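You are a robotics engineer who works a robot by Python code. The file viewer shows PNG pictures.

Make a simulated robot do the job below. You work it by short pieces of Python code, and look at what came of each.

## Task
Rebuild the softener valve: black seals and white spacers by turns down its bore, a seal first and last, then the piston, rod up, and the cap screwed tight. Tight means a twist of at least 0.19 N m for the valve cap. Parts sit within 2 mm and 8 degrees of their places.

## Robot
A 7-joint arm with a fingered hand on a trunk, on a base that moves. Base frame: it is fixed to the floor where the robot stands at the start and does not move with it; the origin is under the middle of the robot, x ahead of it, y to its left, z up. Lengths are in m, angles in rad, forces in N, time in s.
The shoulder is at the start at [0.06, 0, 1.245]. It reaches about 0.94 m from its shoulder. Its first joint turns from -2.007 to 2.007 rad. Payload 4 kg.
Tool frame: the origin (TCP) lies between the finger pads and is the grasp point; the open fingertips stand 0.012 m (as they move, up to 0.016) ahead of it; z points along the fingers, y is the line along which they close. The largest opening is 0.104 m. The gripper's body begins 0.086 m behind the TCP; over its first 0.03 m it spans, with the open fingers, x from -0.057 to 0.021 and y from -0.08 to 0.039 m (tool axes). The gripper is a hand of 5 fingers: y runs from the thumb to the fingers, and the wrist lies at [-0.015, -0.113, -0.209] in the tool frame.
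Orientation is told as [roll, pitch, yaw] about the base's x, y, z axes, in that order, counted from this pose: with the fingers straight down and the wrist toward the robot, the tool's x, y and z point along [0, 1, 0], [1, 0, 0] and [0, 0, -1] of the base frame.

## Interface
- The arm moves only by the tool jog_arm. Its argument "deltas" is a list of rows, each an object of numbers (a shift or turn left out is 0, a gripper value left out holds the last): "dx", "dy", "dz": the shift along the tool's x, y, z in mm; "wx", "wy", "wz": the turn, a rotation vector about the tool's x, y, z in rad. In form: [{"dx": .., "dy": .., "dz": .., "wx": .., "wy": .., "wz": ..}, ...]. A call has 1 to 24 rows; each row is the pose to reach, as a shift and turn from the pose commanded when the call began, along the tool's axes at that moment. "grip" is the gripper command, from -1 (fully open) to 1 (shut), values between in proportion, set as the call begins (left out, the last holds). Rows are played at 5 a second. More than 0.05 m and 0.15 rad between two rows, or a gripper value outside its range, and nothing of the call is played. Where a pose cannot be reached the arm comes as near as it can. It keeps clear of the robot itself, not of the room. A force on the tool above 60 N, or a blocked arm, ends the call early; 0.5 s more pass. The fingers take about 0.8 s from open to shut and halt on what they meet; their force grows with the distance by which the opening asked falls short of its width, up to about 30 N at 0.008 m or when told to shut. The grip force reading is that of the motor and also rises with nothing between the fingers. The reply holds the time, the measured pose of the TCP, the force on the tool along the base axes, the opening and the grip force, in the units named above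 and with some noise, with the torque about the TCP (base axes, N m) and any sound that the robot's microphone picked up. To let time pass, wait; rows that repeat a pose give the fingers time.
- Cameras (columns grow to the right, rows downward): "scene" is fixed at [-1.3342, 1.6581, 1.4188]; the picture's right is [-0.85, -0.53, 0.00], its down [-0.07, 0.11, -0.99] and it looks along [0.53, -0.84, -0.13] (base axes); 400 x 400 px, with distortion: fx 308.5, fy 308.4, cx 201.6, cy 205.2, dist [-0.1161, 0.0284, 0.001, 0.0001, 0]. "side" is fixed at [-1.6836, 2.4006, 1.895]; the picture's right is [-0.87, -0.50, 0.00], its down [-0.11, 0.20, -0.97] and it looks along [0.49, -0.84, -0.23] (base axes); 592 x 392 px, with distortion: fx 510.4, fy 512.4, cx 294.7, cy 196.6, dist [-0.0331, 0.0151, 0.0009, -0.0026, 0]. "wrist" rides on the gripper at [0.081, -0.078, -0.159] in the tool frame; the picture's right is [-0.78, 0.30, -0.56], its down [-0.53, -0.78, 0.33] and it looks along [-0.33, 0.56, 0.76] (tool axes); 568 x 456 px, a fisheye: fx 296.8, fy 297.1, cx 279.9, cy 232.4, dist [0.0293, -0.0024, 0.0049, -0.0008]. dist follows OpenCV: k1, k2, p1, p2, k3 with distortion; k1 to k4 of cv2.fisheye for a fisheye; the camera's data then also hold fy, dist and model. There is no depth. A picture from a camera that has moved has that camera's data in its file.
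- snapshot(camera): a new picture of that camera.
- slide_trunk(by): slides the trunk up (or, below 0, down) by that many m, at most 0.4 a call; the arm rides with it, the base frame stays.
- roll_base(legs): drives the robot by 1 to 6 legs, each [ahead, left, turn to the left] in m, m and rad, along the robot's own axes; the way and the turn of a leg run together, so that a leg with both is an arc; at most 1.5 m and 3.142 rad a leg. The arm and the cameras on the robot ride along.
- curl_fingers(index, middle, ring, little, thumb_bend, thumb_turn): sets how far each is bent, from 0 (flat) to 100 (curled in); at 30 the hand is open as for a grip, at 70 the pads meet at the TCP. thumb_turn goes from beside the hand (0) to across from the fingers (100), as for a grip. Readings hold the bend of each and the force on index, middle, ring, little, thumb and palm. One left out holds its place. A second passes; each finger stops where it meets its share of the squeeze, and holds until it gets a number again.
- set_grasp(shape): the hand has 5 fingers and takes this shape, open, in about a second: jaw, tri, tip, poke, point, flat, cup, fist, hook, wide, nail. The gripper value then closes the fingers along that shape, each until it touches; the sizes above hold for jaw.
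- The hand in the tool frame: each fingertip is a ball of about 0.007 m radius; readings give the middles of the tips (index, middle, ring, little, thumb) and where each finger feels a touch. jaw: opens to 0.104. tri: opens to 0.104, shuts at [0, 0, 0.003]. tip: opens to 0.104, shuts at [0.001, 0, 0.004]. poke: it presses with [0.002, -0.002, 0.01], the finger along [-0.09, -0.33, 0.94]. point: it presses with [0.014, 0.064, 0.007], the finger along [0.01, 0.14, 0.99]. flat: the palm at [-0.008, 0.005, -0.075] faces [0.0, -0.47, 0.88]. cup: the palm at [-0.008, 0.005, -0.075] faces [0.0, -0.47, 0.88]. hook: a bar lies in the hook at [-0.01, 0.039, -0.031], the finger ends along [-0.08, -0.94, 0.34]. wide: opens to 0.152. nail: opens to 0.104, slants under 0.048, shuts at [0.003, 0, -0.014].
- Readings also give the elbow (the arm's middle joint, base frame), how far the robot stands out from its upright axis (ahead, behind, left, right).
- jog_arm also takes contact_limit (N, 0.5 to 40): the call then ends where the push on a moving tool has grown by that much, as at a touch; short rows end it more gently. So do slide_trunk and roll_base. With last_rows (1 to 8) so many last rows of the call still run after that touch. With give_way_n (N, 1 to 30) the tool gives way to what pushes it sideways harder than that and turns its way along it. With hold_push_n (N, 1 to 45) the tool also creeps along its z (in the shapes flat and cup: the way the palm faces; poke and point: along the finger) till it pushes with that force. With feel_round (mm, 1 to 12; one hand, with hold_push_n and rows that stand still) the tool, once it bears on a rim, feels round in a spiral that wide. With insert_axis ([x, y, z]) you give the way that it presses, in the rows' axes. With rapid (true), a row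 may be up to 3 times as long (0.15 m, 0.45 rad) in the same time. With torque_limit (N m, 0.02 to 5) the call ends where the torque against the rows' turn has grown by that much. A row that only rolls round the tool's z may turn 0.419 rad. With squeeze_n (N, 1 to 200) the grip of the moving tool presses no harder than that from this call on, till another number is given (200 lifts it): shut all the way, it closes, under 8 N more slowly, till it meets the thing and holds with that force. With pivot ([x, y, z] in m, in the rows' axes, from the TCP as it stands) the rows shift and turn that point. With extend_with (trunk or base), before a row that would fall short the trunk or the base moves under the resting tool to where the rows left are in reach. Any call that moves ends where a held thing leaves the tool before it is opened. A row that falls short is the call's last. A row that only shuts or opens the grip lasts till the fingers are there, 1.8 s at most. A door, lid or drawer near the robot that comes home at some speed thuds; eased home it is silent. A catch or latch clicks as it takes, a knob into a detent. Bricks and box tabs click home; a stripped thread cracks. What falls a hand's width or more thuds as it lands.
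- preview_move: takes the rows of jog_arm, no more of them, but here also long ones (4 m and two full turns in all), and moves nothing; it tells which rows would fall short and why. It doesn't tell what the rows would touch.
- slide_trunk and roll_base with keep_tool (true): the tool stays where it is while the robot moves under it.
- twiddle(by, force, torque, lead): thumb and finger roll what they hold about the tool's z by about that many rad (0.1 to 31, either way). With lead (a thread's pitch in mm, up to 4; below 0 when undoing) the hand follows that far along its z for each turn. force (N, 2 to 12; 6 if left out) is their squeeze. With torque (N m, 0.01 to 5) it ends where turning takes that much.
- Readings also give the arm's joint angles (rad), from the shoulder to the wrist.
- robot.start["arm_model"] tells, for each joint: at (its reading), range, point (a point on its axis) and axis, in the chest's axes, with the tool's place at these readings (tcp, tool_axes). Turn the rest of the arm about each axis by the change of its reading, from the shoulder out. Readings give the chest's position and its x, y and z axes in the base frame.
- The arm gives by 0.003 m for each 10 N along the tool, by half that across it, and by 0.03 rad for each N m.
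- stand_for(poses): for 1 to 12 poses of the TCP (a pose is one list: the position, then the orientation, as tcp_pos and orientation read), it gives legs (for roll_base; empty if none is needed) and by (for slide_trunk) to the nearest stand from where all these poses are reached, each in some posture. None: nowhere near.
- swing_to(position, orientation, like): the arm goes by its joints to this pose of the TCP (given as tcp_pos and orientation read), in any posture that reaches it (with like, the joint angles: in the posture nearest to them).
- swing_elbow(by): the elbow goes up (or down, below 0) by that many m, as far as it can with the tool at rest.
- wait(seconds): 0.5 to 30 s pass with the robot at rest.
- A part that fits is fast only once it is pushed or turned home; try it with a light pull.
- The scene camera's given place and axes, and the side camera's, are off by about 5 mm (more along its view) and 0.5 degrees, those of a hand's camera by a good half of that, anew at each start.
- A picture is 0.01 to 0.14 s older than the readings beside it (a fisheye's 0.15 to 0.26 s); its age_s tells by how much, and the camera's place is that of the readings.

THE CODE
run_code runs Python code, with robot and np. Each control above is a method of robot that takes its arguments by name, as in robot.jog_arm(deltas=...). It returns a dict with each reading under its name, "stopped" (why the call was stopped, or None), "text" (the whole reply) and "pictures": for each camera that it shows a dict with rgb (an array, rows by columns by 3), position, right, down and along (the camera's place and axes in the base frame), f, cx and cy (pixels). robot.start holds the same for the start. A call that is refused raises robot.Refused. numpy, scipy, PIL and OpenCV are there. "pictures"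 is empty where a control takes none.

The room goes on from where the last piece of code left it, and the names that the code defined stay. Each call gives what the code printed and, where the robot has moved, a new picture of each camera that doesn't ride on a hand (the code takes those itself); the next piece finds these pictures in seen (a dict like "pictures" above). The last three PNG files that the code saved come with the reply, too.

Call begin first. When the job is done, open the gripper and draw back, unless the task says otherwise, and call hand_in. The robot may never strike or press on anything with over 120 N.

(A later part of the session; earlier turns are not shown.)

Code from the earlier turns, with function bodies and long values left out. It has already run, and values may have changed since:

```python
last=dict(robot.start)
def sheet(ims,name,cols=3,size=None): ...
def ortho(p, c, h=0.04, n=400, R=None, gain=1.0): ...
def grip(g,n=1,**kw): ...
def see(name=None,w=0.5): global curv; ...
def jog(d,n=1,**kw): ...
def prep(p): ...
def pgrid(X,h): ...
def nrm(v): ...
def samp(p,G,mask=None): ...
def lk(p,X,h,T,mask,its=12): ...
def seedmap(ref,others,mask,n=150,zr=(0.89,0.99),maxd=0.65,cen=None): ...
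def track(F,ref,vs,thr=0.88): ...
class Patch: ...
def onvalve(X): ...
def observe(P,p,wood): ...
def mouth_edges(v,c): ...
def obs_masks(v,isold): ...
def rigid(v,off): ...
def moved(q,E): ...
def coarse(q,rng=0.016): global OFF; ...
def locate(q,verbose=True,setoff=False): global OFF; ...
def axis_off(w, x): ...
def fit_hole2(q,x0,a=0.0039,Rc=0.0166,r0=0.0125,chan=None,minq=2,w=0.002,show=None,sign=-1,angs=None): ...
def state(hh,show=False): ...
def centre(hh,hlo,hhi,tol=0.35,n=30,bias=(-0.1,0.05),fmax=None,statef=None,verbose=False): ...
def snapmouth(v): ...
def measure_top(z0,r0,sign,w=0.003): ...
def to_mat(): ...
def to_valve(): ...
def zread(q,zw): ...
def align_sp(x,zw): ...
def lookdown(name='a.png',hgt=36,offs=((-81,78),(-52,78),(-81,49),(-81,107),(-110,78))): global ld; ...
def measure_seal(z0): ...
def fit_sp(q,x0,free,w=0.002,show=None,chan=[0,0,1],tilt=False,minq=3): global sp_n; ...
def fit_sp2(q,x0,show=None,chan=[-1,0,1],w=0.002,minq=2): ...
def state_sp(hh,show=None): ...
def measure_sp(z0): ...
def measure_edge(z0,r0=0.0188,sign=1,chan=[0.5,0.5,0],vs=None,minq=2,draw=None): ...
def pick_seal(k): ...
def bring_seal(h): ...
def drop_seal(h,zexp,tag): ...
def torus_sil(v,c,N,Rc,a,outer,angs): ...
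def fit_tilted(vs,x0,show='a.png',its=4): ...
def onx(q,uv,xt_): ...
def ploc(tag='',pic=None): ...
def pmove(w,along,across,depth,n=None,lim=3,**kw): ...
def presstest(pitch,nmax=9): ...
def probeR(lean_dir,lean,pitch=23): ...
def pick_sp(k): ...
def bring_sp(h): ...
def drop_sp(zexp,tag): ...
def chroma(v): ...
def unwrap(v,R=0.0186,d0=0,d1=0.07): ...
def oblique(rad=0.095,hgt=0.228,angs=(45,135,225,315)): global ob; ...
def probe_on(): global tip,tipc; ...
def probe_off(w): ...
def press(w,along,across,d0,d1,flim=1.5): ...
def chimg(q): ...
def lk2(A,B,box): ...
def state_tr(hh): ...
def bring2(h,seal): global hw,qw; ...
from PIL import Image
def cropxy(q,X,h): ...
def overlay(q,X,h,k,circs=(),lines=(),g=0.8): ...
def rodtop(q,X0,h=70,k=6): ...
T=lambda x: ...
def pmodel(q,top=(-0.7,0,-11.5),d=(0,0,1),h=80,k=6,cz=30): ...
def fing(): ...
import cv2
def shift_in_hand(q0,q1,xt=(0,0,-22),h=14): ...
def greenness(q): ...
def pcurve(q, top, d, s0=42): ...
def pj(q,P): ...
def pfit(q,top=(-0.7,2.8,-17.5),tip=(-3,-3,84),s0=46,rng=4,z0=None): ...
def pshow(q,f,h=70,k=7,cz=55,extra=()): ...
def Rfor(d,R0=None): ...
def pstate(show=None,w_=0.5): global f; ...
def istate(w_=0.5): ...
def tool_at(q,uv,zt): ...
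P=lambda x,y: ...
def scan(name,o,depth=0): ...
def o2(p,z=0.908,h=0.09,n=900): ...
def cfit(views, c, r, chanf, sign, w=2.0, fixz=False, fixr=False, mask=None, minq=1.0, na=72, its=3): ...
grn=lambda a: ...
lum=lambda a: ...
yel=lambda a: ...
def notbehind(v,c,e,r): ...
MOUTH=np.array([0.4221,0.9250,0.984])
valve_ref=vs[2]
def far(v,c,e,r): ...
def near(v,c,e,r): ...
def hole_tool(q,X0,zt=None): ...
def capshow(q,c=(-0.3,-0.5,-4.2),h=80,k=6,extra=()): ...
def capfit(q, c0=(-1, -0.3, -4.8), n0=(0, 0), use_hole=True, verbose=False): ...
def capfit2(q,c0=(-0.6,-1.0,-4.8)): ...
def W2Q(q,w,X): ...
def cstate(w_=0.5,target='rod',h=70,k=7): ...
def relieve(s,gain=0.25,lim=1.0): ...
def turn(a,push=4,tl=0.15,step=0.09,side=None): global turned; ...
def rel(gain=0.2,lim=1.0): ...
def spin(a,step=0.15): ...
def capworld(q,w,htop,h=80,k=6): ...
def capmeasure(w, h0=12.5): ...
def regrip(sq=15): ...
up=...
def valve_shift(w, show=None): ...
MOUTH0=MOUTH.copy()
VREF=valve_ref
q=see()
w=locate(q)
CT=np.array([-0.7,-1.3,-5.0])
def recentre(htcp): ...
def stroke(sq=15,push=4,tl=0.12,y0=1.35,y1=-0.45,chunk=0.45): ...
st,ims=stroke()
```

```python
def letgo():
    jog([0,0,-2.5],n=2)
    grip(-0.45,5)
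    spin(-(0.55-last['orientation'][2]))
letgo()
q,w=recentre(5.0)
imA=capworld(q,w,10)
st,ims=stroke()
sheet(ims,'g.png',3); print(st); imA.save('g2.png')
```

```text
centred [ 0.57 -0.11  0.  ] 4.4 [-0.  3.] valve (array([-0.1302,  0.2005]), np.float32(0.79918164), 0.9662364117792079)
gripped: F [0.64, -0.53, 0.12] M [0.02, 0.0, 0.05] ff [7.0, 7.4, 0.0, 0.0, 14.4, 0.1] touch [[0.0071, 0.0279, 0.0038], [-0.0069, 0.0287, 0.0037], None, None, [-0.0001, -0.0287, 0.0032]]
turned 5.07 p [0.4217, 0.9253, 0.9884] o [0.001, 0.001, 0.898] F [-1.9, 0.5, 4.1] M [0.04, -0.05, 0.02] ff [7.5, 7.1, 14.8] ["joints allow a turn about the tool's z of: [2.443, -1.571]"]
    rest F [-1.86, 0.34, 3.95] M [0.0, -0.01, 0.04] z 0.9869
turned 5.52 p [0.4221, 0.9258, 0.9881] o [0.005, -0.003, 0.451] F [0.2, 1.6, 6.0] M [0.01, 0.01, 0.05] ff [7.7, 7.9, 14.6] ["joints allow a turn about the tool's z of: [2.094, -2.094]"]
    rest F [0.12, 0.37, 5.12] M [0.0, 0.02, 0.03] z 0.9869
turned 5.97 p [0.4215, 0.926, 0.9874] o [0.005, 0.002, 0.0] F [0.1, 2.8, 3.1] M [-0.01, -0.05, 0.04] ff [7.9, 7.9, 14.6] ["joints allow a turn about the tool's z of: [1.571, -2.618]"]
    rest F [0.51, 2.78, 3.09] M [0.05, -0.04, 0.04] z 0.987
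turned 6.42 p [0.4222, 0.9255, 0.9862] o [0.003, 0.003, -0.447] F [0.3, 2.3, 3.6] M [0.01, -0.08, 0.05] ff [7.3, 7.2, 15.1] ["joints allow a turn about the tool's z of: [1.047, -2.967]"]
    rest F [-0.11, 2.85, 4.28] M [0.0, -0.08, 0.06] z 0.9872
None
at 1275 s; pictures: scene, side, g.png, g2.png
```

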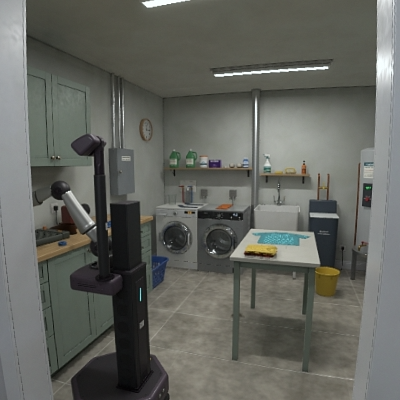

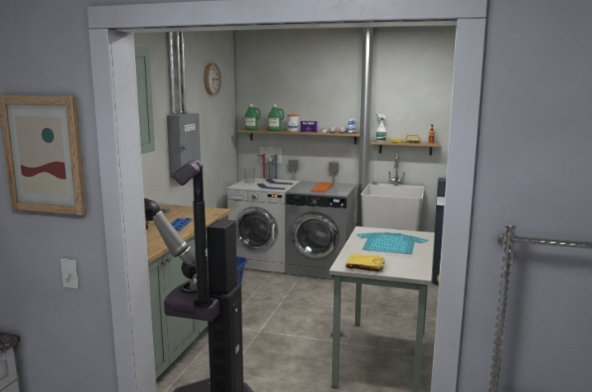

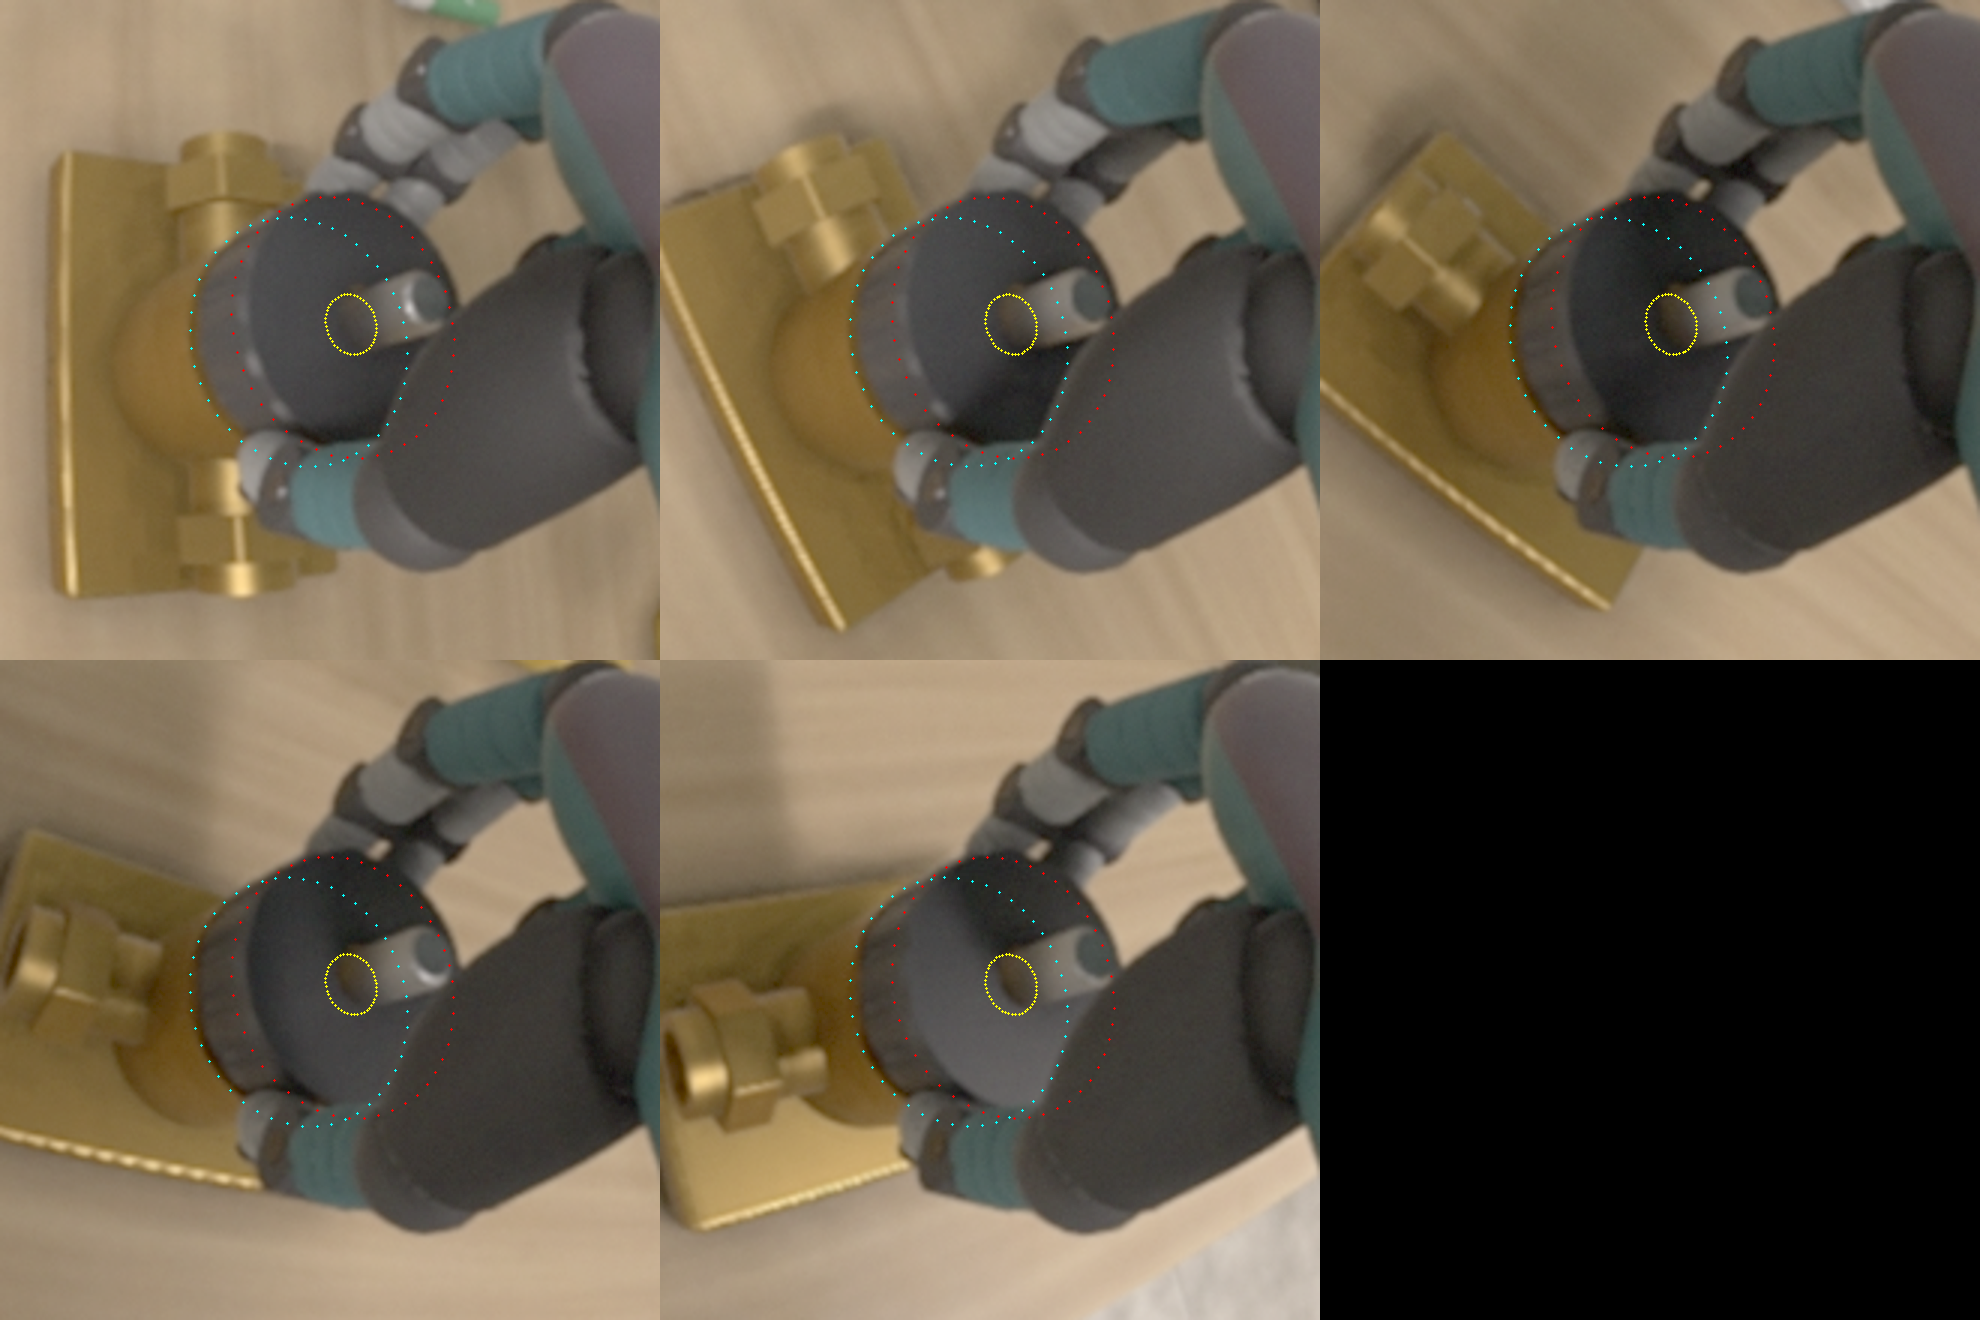

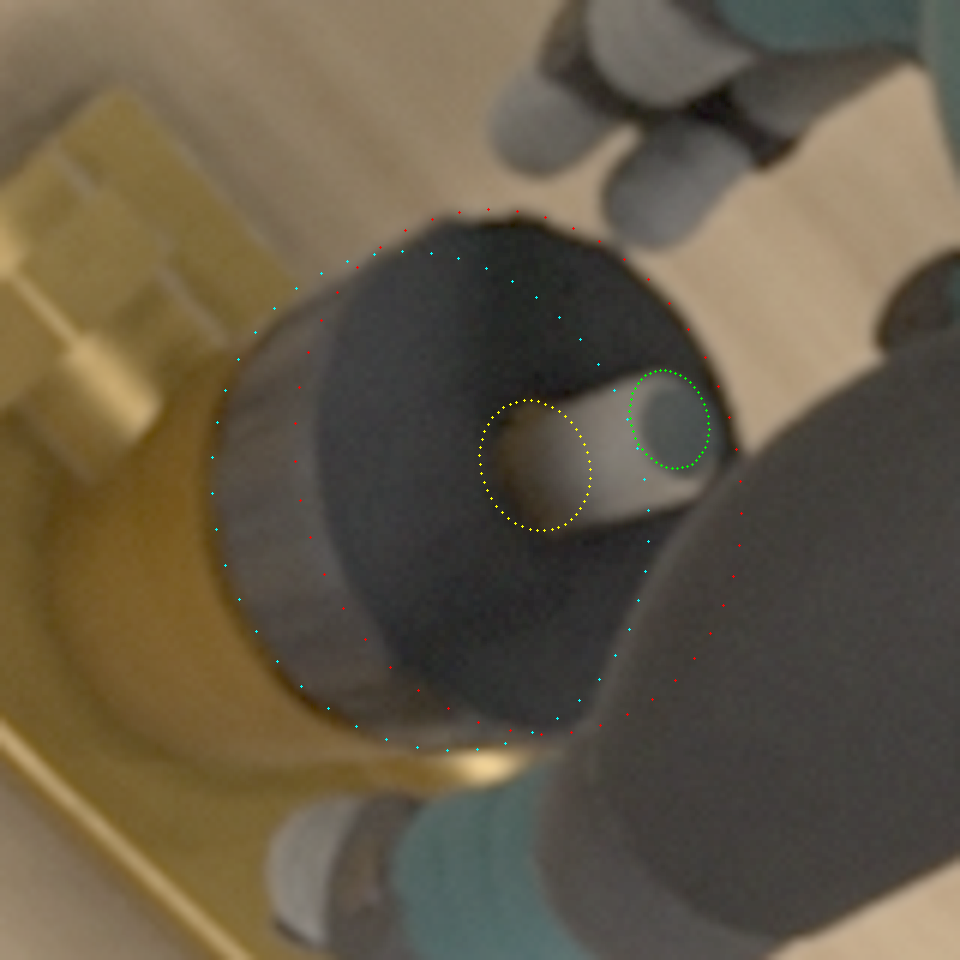

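```python
ht=4.3; imsA=[]
for k in range(2):
    letgo()
    q,w=recentre(ht); imsA.append(capworld(q,w,ht+4.7,h=70,k=5))
    st,ims=stroke()
    print('stroke end',st)
    if st: break
    ht-=0.9
sheet(ims[-3:],'g.png',3); sheet(imsA,'g2.png',2); print(last['text'])
```

```text
centred [-0.56  0.41 -0.  ] 3.3 [-3. -0.] valve (array([-1.8948, -0.4476]), np.float32(3.4227202), 0.9072732464288523)
gripped: F [-0.53, 1.89, -0.02] M [-0.04, -0.01, 0.0] ff [7.3, 8.2, 0.0, 0.1, 13.7, 0.1] touch [[0.0074, 0.0254, 0.0044], [-0.0081, 0.0256, 0.0041], None, None, [-0.0005, -0.0311, 0.0031]]
turned 6.85 p [0.4208, 0.9276, 0.9875] o [0.003, -0.005, 0.907] F [1.0, 2.2, 3.1] M [-0.01, 0.02, 0.09] ff [7.9, 8.9, 14.1] ["joints allow a turn about the tool's z of: [2.443, -1.571]"]
    rest F [0.86, 2.48, 3.2] M [-0.05, 0.01, 0.06] z 0.9871
turned 7.31 p [0.4246, 0.928, 0.9871] o [-0.002, -0.008, 0.451] F [2.0, 0.9, 4.4] M [0.0, 0.01, 0.06] ff [7.6, 8.2, 13.7] ["joints allow a turn about the tool's z of: [2.094, -2.094]"]
    rest F [1.96, 0.67, 4.17] M [-0.01, 0.04, 0.03] z 0.9883
turned 7.76 p [0.4247, 0.9271, 0.9871] o [0.005, -0.008, 0.0] F [5.0, 1.4, 4.7] M [0.0, 0.0, 0.07] ff [9.0, 9.2, 13.0] ["joints allow a turn about the tool's z of: [1.571, -2.618]"]
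    rest F [5.07, 0.9, 3.48] M [-0.02, 0.03, 0.04] z 0.9876
turned 8.21 p [0.4275, 0.9259, 0.9861] o [0.009, -0.004, -0.449] F [2.7, -0.7, 3.8] M [-0.01, -0.02, 0.09] ff [8.1, 8.9, 13.8] ["joints allow a turn about the tool's z of: [1.047, -2.967]"]
    rest F [3.1, -0.27, 3.45] M [-0.03, -0.02, -0.01] z 0.9874
stroke end None
centred [ 0.23 -0.11 -0.  ] 3.8 [ 4. -0.] valve (array([-0.1503,  0.1994]), np.float32(0.74741536), 0.964427356716887)
gripped: F [0.11, 1.01, 0.0] M [0.04, -0.02, -0.01] ff [7.7, 7.7, 0.1, 0.1, 14.3, 0.0] touch [[0.0083, 0.0273, 0.0042], [-0.0073, 0.0279, 0.0049], None, None, [0.0003, -0.0286, 0.0034]]
turned 8.65 p [0.4223, 0.9251, 0.9886] o [-0.006, 0.0, 0.899] F [-1.6, -0.5, 3.5] M [0.02, -0.03, 0.05] ff [6.9, 7.2, 14.7] ["joints allow a turn about the tool's z of: [2.443, -1.571]"]
    rest F [-1.42, -0.43, 3.76] M [0.02, -0.02, 0.04] z 0.9876
turned 9.10 p [0.4227, 0.9263, 0.9879] o [-0.001, -0.003, 0.454] F [-1.2, 1.8, 4.4] M [0.01, 0.04, 0.03] ff [7.3, 7.2, 14.7] ["joints allow a turn about the tool's z of: [2.094, -2.094]"]
    rest F [0.32, 1.02, 4.33] M [-0.03, 0.02, 0.05] z 0.9875
turned 9.55 p [0.4237, 0.9256, 0.9869] o [0.002, 0.001, -0.001] F [0.1, 1.6, 5.3] M [0.05, 0.0, 0.02] ff [7.5, 7.9, 14.6] ["joints allow a turn about the tool's z of: [1.571, -2.618]"]
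    rest F [0.27, 1.61, 4.32] M [0.03, 0.04, 0.03] z 0.9879
turned 10.00 p [0.4242, 0.9257, 0.9869] o [0.003, -0.002, -0.447] F [1.5, 2.2, 3.0] M [0.04, 0.01, 0.05] ff [7.3, 8.4, 15.2] ["joints allow a turn about the tool's z of: [1.047, -2.967]"]
    rest F [0.95, 1.62, 2.42] M [0.03, 0.01, 0.04] z 0.988
stroke end None
clock: 1321.7
tcp_pos: [0.4242, 0.9257, 0.9869]
orientation: [0.001, 0.0, -0.448]
wrist_force: [0.8, 1.3, 2.5]
mean force: [0.95, 1.62, 2.42]
moment: [0.03, 0.01, 0.04]
width: 0.049
grasp_force: 15.4
shape: tri
bend: [51.0, 51.0, 100.0, 100.0, 52.0, 100.0]
finger forces: [7.5, 8.4, 0.0, 0.1, 15.1, 0.1]
fingertips: [[0.009, 0.0314, 0.0035], [-0.0091, 0.0327, 0.0039], [-0.0247, -0.0045, -0.0651], [-0.0374, -0.0058, -0.0708], [-0.0005, -0.0342, 0.0029]]
touch: [[0.0083, 0.0268, 0.0037], [-0.0078, 0.0281, 0.0043], -, -, [-0.001, -0.0291, 0.0028]]
joint angles: [-0.525, 0.574, -0.105, 1.293, -0.611, 1.072, 1.398]
elbow: [0.0492, 0.7488, 1.2984]
trunk travel left (down, up): [-0.585, 0.405]
robot x, y, heading: [-0.1386, 0.5985, 0.26]
stands out: [0.681, 0.276, 0.299, 0.276]
chest position: [-0.1381, 0.6004, 1.0051]
chest axes: [[0.9667, 0.2558, -0.0016], [-0.2559, 0.9667, -0.0015], [0.0011, 0.0019, 1.0]]
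at 1322 s; pictures: scene, side, g.png, g2.png
```

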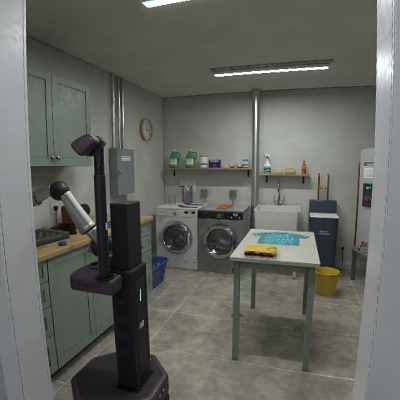

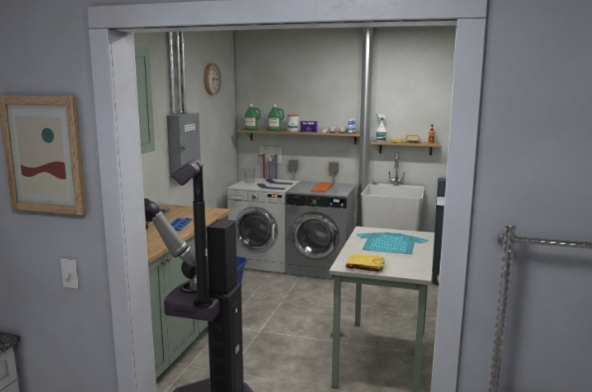

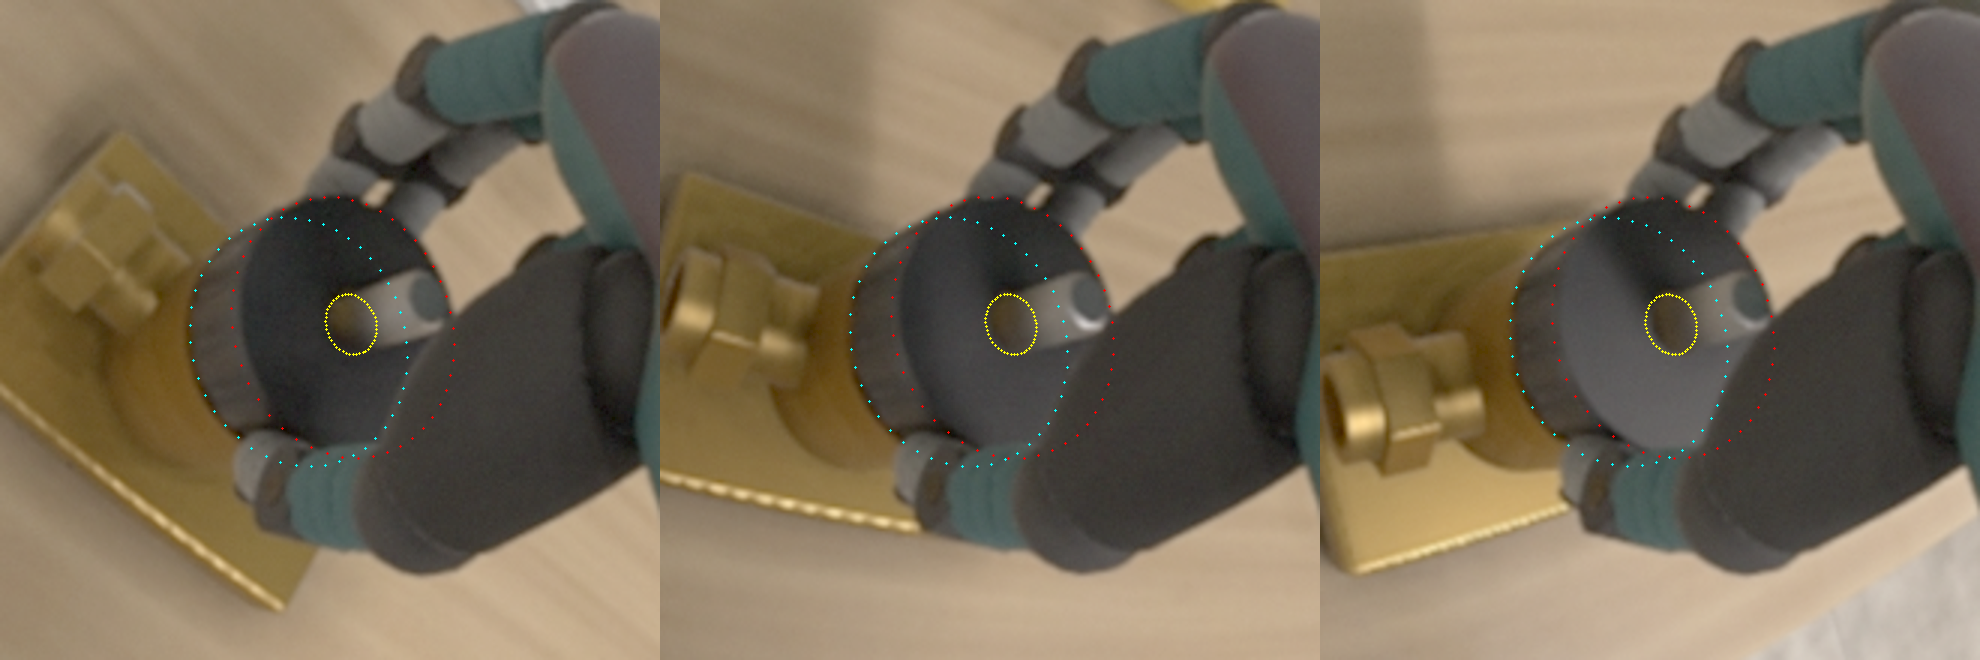

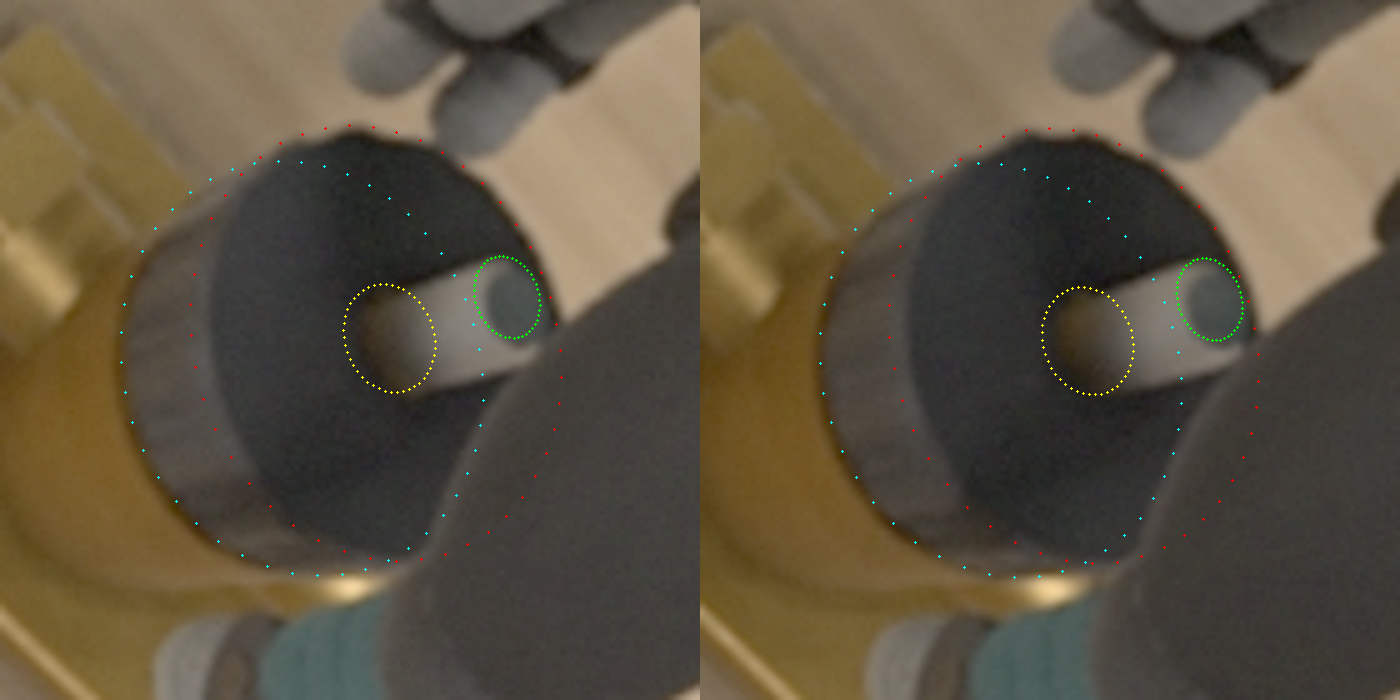

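```python
ht=2.3; imsA=[]
for k in range(2):
    letgo()
    q,w=recentre(ht); imsA.append(capworld(q,w,ht+4.9,h=70,k=5))
    st,ims=stroke()
    print('stroke end',st)
    if st: break
    ht-=0.9
sheet(ims[-3:],'g.png',3); sheet(imsA,'g2.png',2); print(last['text'])
```

```text
centred [0.26 0.85 0.  ] 2.9 [-3. -1.] valve (array([-0.3967,  0.1893]), np.float32(1.219867), 0.9476536742940307)
gripped: F [-0.3, -1.0, -0.26] M [-0.01, -0.02, 0.05] ff [6.9, 7.3, 0.0, 0.0, 15.1, 0.0] touch [[0.0072, 0.0269, 0.0041], [-0.0076, 0.0267, 0.0037], None, None, [-0.0004, -0.0298, 0.0027]]
turned 10.45 p [0.4229, 0.9257, 0.9864] o [-0.003, 0.007, 0.897] F [-0.6, -1.3, 4.2] M [-0.02, 0.01, 0.05] ff [7.2, 7.2, 15.6] ["joints allow a turn about the tool's z of: [2.443, -1.571]"]
    rest F [-1.42, -1.17, 3.74] M [0.0, 0.02, 0.03] z 0.9853
turned 10.90 p [0.423, 0.9249, 0.986] o [-0.001, 0.002, 0.448] F [1.1, -0.6, 3.8] M [0.06, 0.0, 0.04] ff [8.3, 7.6, 14.9] ["joints allow a turn about the tool's z of: [2.094, -2.094]"]
    rest F [1.07, -0.47, 3.09] M [0.01, -0.03, 0.01] z 0.9854
turned 11.34 p [0.4234, 0.9247, 0.9856] o [-0.003, -0.001, 0.002] F [0.2, -0.5, 3.8] M [-0.06, -0.03, 0.03] ff [7.8, 7.6, 15.1] ["joints allow a turn about the tool's z of: [1.571, -2.618]"]
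    rest F [0.23, -0.48, 3.62] M [0.01, -0.02, 0.05] z 0.9859
turned 11.79 p [0.4247, 0.9248, 0.986] o [-0.001, -0.001, -0.449] F [1.0, -0.4, 4.4] M [0.0, 0.0, 0.04] ff [7.6, 8.1, 15.1] ["joints allow a turn about the tool's z of: [1.047, -2.967]"]
    rest F [0.43, 0.7, 4.25] M [0.01, 0.0, 0.02] z 0.9862
stroke end None
centred [-1.03  0.38  0.  ] 0.8 [ 1. -3.] valve (array([-0.2414,  0.1895]), np.float32(1.0927184), 0.9446284226395123)
gripped: F [0.79, -2.19, 1.65] M [0.0, -0.02, 0.03] ff [6.7, 7.1, 0.0, 0.1, 15.7, 0.0] touch [[0.0072, 0.0268, 0.0039], [-0.008, 0.0272, 0.0035], None, None, [-0.0005, -0.0299, 0.003]]
turned 12.24 p [0.4239, 0.9254, 0.9861] o [0.0, -0.001, 0.898] F [0.2, -2.1, 3.8] M [0.0, -0.04, 0.05] ff [7.2, 7.2, 15.4] ["joints allow a turn about the tool's z of: [2.443, -1.571]"]
    rest F [0.38, -1.99, 3.47] M [0.01, 0.01, 0.03] z 0.9865
turned 12.69 p [0.4243, 0.9252, 0.9858] o [-0.004, 0.0, 0.45] F [-0.2, -2.5, 4.4] M [0.03, -0.02, 0.03] ff [7.0, 7.1, 15.4] ["joints allow a turn about the tool's z of: [2.094, -2.094]"]
    rest F [-0.18, -2.86, 3.56] M [-0.01, 0.01, 0.01] z 0.9868
turned 13.13 p [0.423, 0.9254, 0.9857] o [-0.002, -0.002, 0.005] F [-1.2, -1.9, 4.1] M [0.01, -0.01, 0.03] ff [7.0, 7.9, 15.2] ["joints allow a turn about the tool's z of: [1.571, -2.618]"]
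    rest F [-0.78, -1.71, 3.88] M [-0.03, -0.04, 0.03] z 0.9855
turned 13.58 p [0.4245, 0.9244, 0.986] o [0.005, -0.001, -0.449] F [-1.0, -0.6, 3.4] M [0.0, 0.03, 0.1] ff [7.1, 7.7, 15.2] ["joints allow a turn about the tool's z of: [1.047, -2.967]"]
    rest F [-0.63, -0.87, 3.35] M [0.02, 0.0, 0.03] z 0.9857
stroke end None
clock: 1368.5
tcp_pos: [0.4245, 0.9244, 0.986]
orientation: [0.002, -0.002, -0.449]
wrist_force: [-1.1, -1.2, 3.4]
mean force: [-0.63, -0.87, 3.35]
moment: [0.02, 0.0, 0.03]
width: 0.0495
grasp_force: 14.9
shape: tri
bend: [51.0, 52.0, 100.0, 100.0, 51.0, 100.0]
finger forces: [7.1, 7.6, 0.0, 0.0, 15.3, 0.0]
fingertips: [[0.0079, 0.0308, 0.0043], [-0.0088, 0.0308, 0.003], [-0.0251, -0.0042, -0.0659], [-0.0369, -0.0064, -0.07], [0.0004, -0.0354, 0.0027]]
touch: [[0.007, 0.0272, 0.0044], [-0.0082, 0.0274, 0.0046], -, -, [0.0006, -0.0303, 0.003]]
joint angles: [-0.597, 0.581, -0.218, 1.299, -0.539, 1.042, 1.363]
elbow: [0.0414, 0.7609, 1.2973]
trunk travel left (down, up): [-0.585, 0.405]
robot x, y, heading: [-0.1386, 0.5985, 0.26]
stands out: [0.681, 0.276, 0.298, 0.276]
chest position: [-0.1382, 0.6, 1.005]
chest axes: [[0.9667, 0.2559, -0.0011], [-0.2559, 0.9667, -0.0013], [0.0007, 0.0016, 1.0]]
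at 1368 s; pictures: scene, side, g.png, g2.png
```

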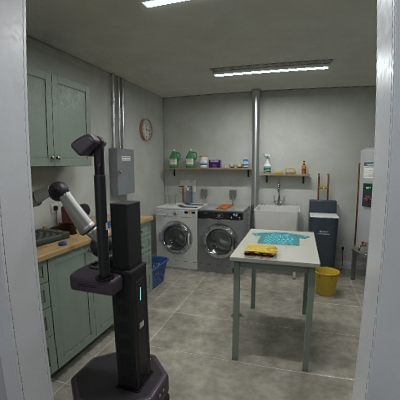

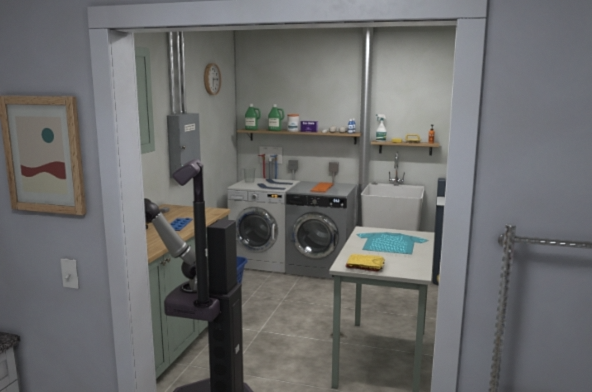

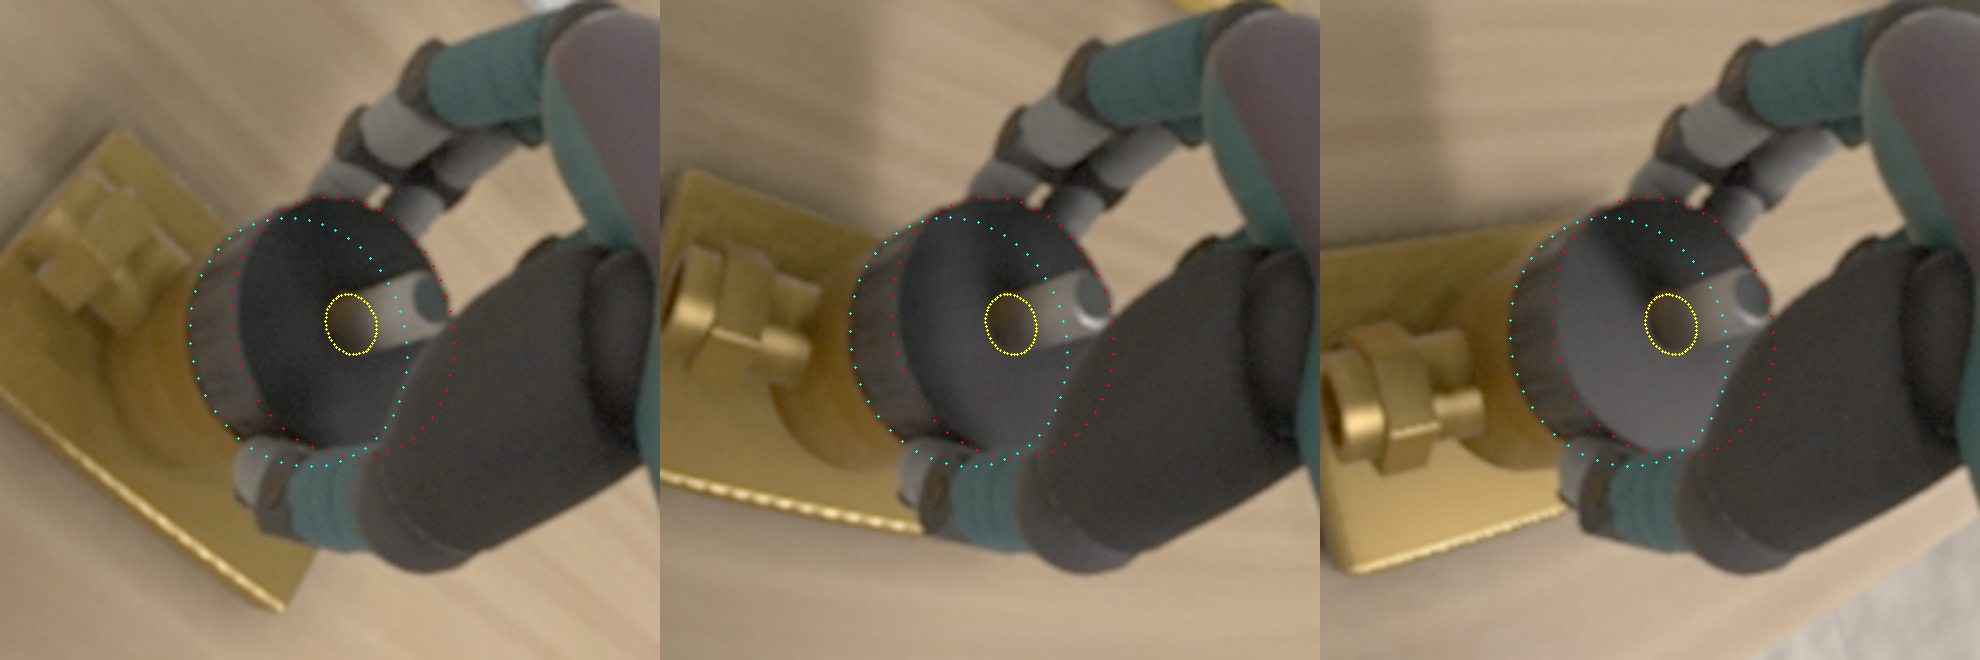

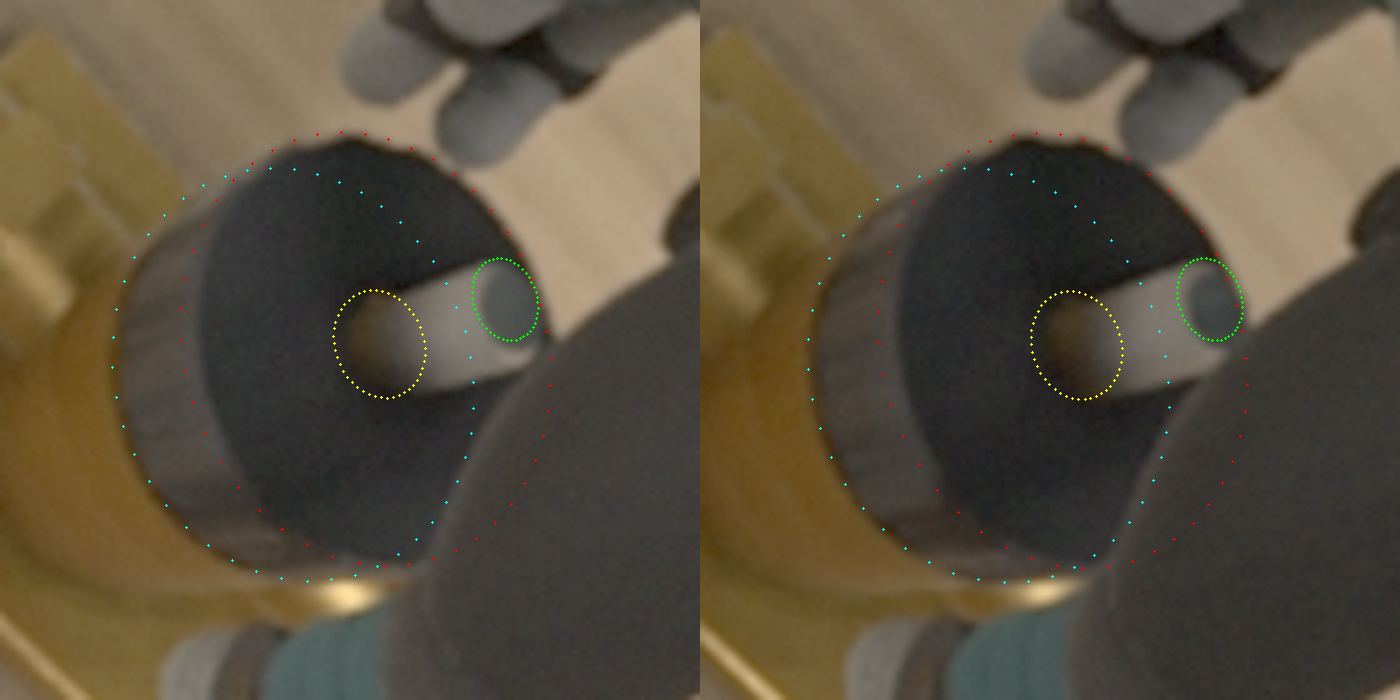

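```python
def stroke(sq=18,push=5,tl=0.12,y0=1.35,y1=-0.45,chunk=0.3):
    spin(-(y0-last['orientation'][2]))
    q=regrip(sq); ims=[capshow(q,CT,h=110,k=3)]; st=None
    while last['orientation'][2]>y1+0.1:
        r=turn(min(chunk,last['orientation'][2]-y1),push=push,tl=tl,side=rel(0.12),step=0.05)
        st=r['stopped']
        q=see(); print('    rest F',last['mean force'],'M',last['moment'],'z',round(q['tp'][2],4))
        ims.append(capshow(q,CT,h=110,k=3))
        if st or last['moment'][2]>0.13: st=st or 'torque'; break
    return st,ims
ht=0.5; imsA=[]
for k in range(2):
    letgo()
    q,w=recentre(ht); imsA.append(capworld(q,w,ht+4.9,h=70,k=5))
    st,ims=stroke()
    print('stroke end',st)
    if st: break
    ht-=0.9
sheet(ims[-3:],'g.png',3); sheet(imsA,'g2.png',2); print(last['text'])
```

```text
centred [-0.4   0.56 -0.  ] 0.5 [-1.  1.] valve (array([-0.266 ,  0.0038]), np.float32(1.2545594), 0.9471797260831124)
gripped: F [-1.65, -1.16, 0.3] M [-0.01, 0.01, -0.07] ff [8.1, 9.1, 0.1, 0.0, 18.9, 0.1] touch [[0.0077, 0.0247, 0.0035], [-0.0075, 0.026, 0.0039], None, None, [-0.0006, -0.0307, 0.003]]
turned 13.87 p [0.4216, 0.9275, 0.9839] o [-0.005, 0.002, 1.053] F [-2.1, -1.5, 5.6] M [-0.04, 0.01, 0.03] ff [8.2, 9.3, 19.3] ["joints allow a turn about the tool's z of: [2.618, -1.571]"]
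    rest F [-2.47, -0.84, 5.8] M [-0.05, -0.05, 0.04] z 0.9839
turned 14.17 p [0.4221, 0.9276, 0.9838] o [-0.004, -0.003, 0.754] F [0.7, 0.9, 5.4] M [-0.03, 0.01, 0.07] ff [8.8, 9.4, 17.2] ["joints allow a turn about the tool's z of: [2.269, -1.745]"]
    rest F [0.7, 0.61, 4.21] M [-0.05, 0.05, 0.07] z 0.9837
turned 14.47 p [0.423, 0.9276, 0.985] o [-0.002, 0.0, 0.452] F [1.7, -0.5, 4.5] M [-0.02, 0.0, 0.04] ff [8.8, 9.4, 17.0] ["joints allow a turn about the tool's z of: [2.094, -2.094]"]
    rest F [1.26, 0.2, 4.32] M [-0.01, -0.01, 0.04] z 0.9844
turned 14.77 p [0.4238, 0.9278, 0.9845] o [0.003, -0.009, 0.152] F [0.9, -0.5, 5.7] M [0.04, 0.07, 0.03] ff [9.0, 8.7, 16.8] ["joints allow a turn about the tool's z of: [1.745, -2.443]"]
    rest F [1.14, -0.54, 5.51] M [-0.02, 0.07, 0.04] z 0.9843
turned 15.07 p [0.424, 0.9275, 0.9845] o [-0.001, -0.011, -0.144] F [3.7, 0.3, 4.2] M [0.03, 0.08, 0.06] ff [9.6, 9.9, 16.5] ["joints allow a turn about the tool's z of: [1.396, -2.793]"]
    rest F [3.02, 1.01, 4.31] M [0.02, 0.07, 0.06] z 0.9826
turned 15.37 p [0.4256, 0.9263, 0.9851] o [0.002, -0.009, -0.447] F [3.2, 0.2, 5.5] M [0.01, 0.05, 0.03] ff [9.4, 9.8, 16.6] ["joints allow a turn about the tool's z of: [1.047, -2.967]"]
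    rest F [2.75, 0.27, 4.34] M [0.04, 0.05, 0.03] z 0.9844
stroke end None
centred [-0.23 -0.07  0.  ] -0.4 [ 2. -3.] valve (array([-0.2985,  0.1002]), np.float32(1.2966695), 0.9429070790980587)
gripped: F [0.38, 1.23, 0.01] M [0.01, -0.02, -0.03] ff [8.6, 9.6, 0.0, 0.0, 17.2, 0.0] touch [[0.008, 0.0259, 0.0041], [-0.0072, 0.0272, 0.0041], None, None, [-0.0002, -0.03, 0.0023]]
turned 15.66 p [0.4235, 0.9255, 0.9832] o [-0.004, -0.005, 1.056] F [-1.2, 0.0, 4.0] M [-0.03, -0.02, 0.07] ff [9.1, 8.9, 18.0] ["joints allow a turn about the tool's z of: [2.618, -1.571]"]
    rest F [-0.42, 0.7, 3.71] M [-0.02, 0.02, 0.08] z 0.9839
turned 15.97 p [0.4237, 0.9256, 0.9829] o [-0.004, -0.001, 0.75] F [1.3, 1.3, 4.4] M [0.03, 0.0, 0.03] ff [9.1, 10.9, 17.8] ["joints allow a turn about the tool's z of: [2.269, -1.745]"]
    rest F [1.03, 1.42, 4.68] M [0.0, -0.03, 0.02] z 0.9839
turned 16.27 p [0.4233, 0.9261, 0.9827] o [-0.004, -0.006, 0.45] F [1.8, -0.5, 3.8] M [-0.04, 0.06, 0.02] ff [9.1, 10.4, 18.0] ["joints allow a turn about the tool's z of: [2.094, -2.094]"]
    rest F [2.14, 0.74, 4.86] M [-0.01, 0.06, -0.01] z 0.9827
turned 16.56 p [0.4236, 0.9263, 0.9825] o [0.001, -0.004, 0.151] F [-1.0, -0.4, 5.0] M [-0.02, 0.08, 0.04] ff [8.4, 10.3, 19.5] ["joints allow a turn about the tool's z of: [1.745, -2.443]"]
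    rest F [-0.49, -1.06, 4.72] M [-0.01, 0.04, 0.03] z 0.9833
turned 16.86 p [0.4237, 0.9257, 0.9824] o [0.002, -0.002, -0.145] F [2.4, 1.1, 4.2] M [0.01, -0.04, 0.02] ff [9.5, 11.2, 17.8] ["joints allow a turn about the tool's z of: [1.396, -2.793]"]
    rest F [1.79, 0.51, 4.48] M [0.01, 0.02, 0.05] z 0.9831
turned 17.16 p [0.4251, 0.9254, 0.9833] o [0.003, -0.005, -0.446] F [1.3, 0.1, 4.2] M [-0.01, 0.01, 0.04] ff [9.2, 10.6, 18.4] ["joints allow a turn about the tool's z of: [1.222, -2.967]"]
    rest F [1.76, 0.78, 5.0] M [0.02, 0.05, 0.04] z 0.9834
stroke end None
clock: 1422.9
tcp_pos: [0.4251, 0.9254, 0.9833]
orientation: [0.003, -0.005, -0.447]
wrist_force: [1.7, 0.2, 4.9]
mean force: [1.76, 0.78, 5.0]
moment: [0.02, 0.05, 0.04]
width: 0.0473
grasp_force: 18.0
shape: tri
bend: [52.0, 52.0, 100.0, 100.0, 51.0, 100.0]
finger forces: [9.2, 10.7, 0.0, 0.0, 18.3, 0.0]
fingertips: [[0.0086, 0.0302, 0.0037], [-0.0086, 0.0297, 0.0032], [-0.0252, -0.0039, -0.065], [-0.0365, -0.0064, -0.0713], [-0.0009, -0.0356, 0.0033]]
touch: [[0.0068, 0.0252, 0.0041], [-0.0062, 0.026, 0.0023], -, -, [-0.0009, -0.0299, 0.0032]]
joint angles: [-0.67, 0.595, -0.333, 1.304, -0.468, 1.014, 1.326]
elbow: [0.0352, 0.772, 1.2927]
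trunk travel left (down, up): [-0.585, 0.405]
robot x, y, heading: [-0.1385, 0.5985, 0.26]
stands out: [0.681, 0.276, 0.298, 0.276]
chest position: [-0.1392, 0.6007, 1.005]
chest axes: [[0.9667, 0.2558, -0.0013], [-0.2558, 0.9667, -0.0014], [0.0009, 0.0017, 1.0]]
at 1423 s; pictures: scene, side, g.png, g2.png
```

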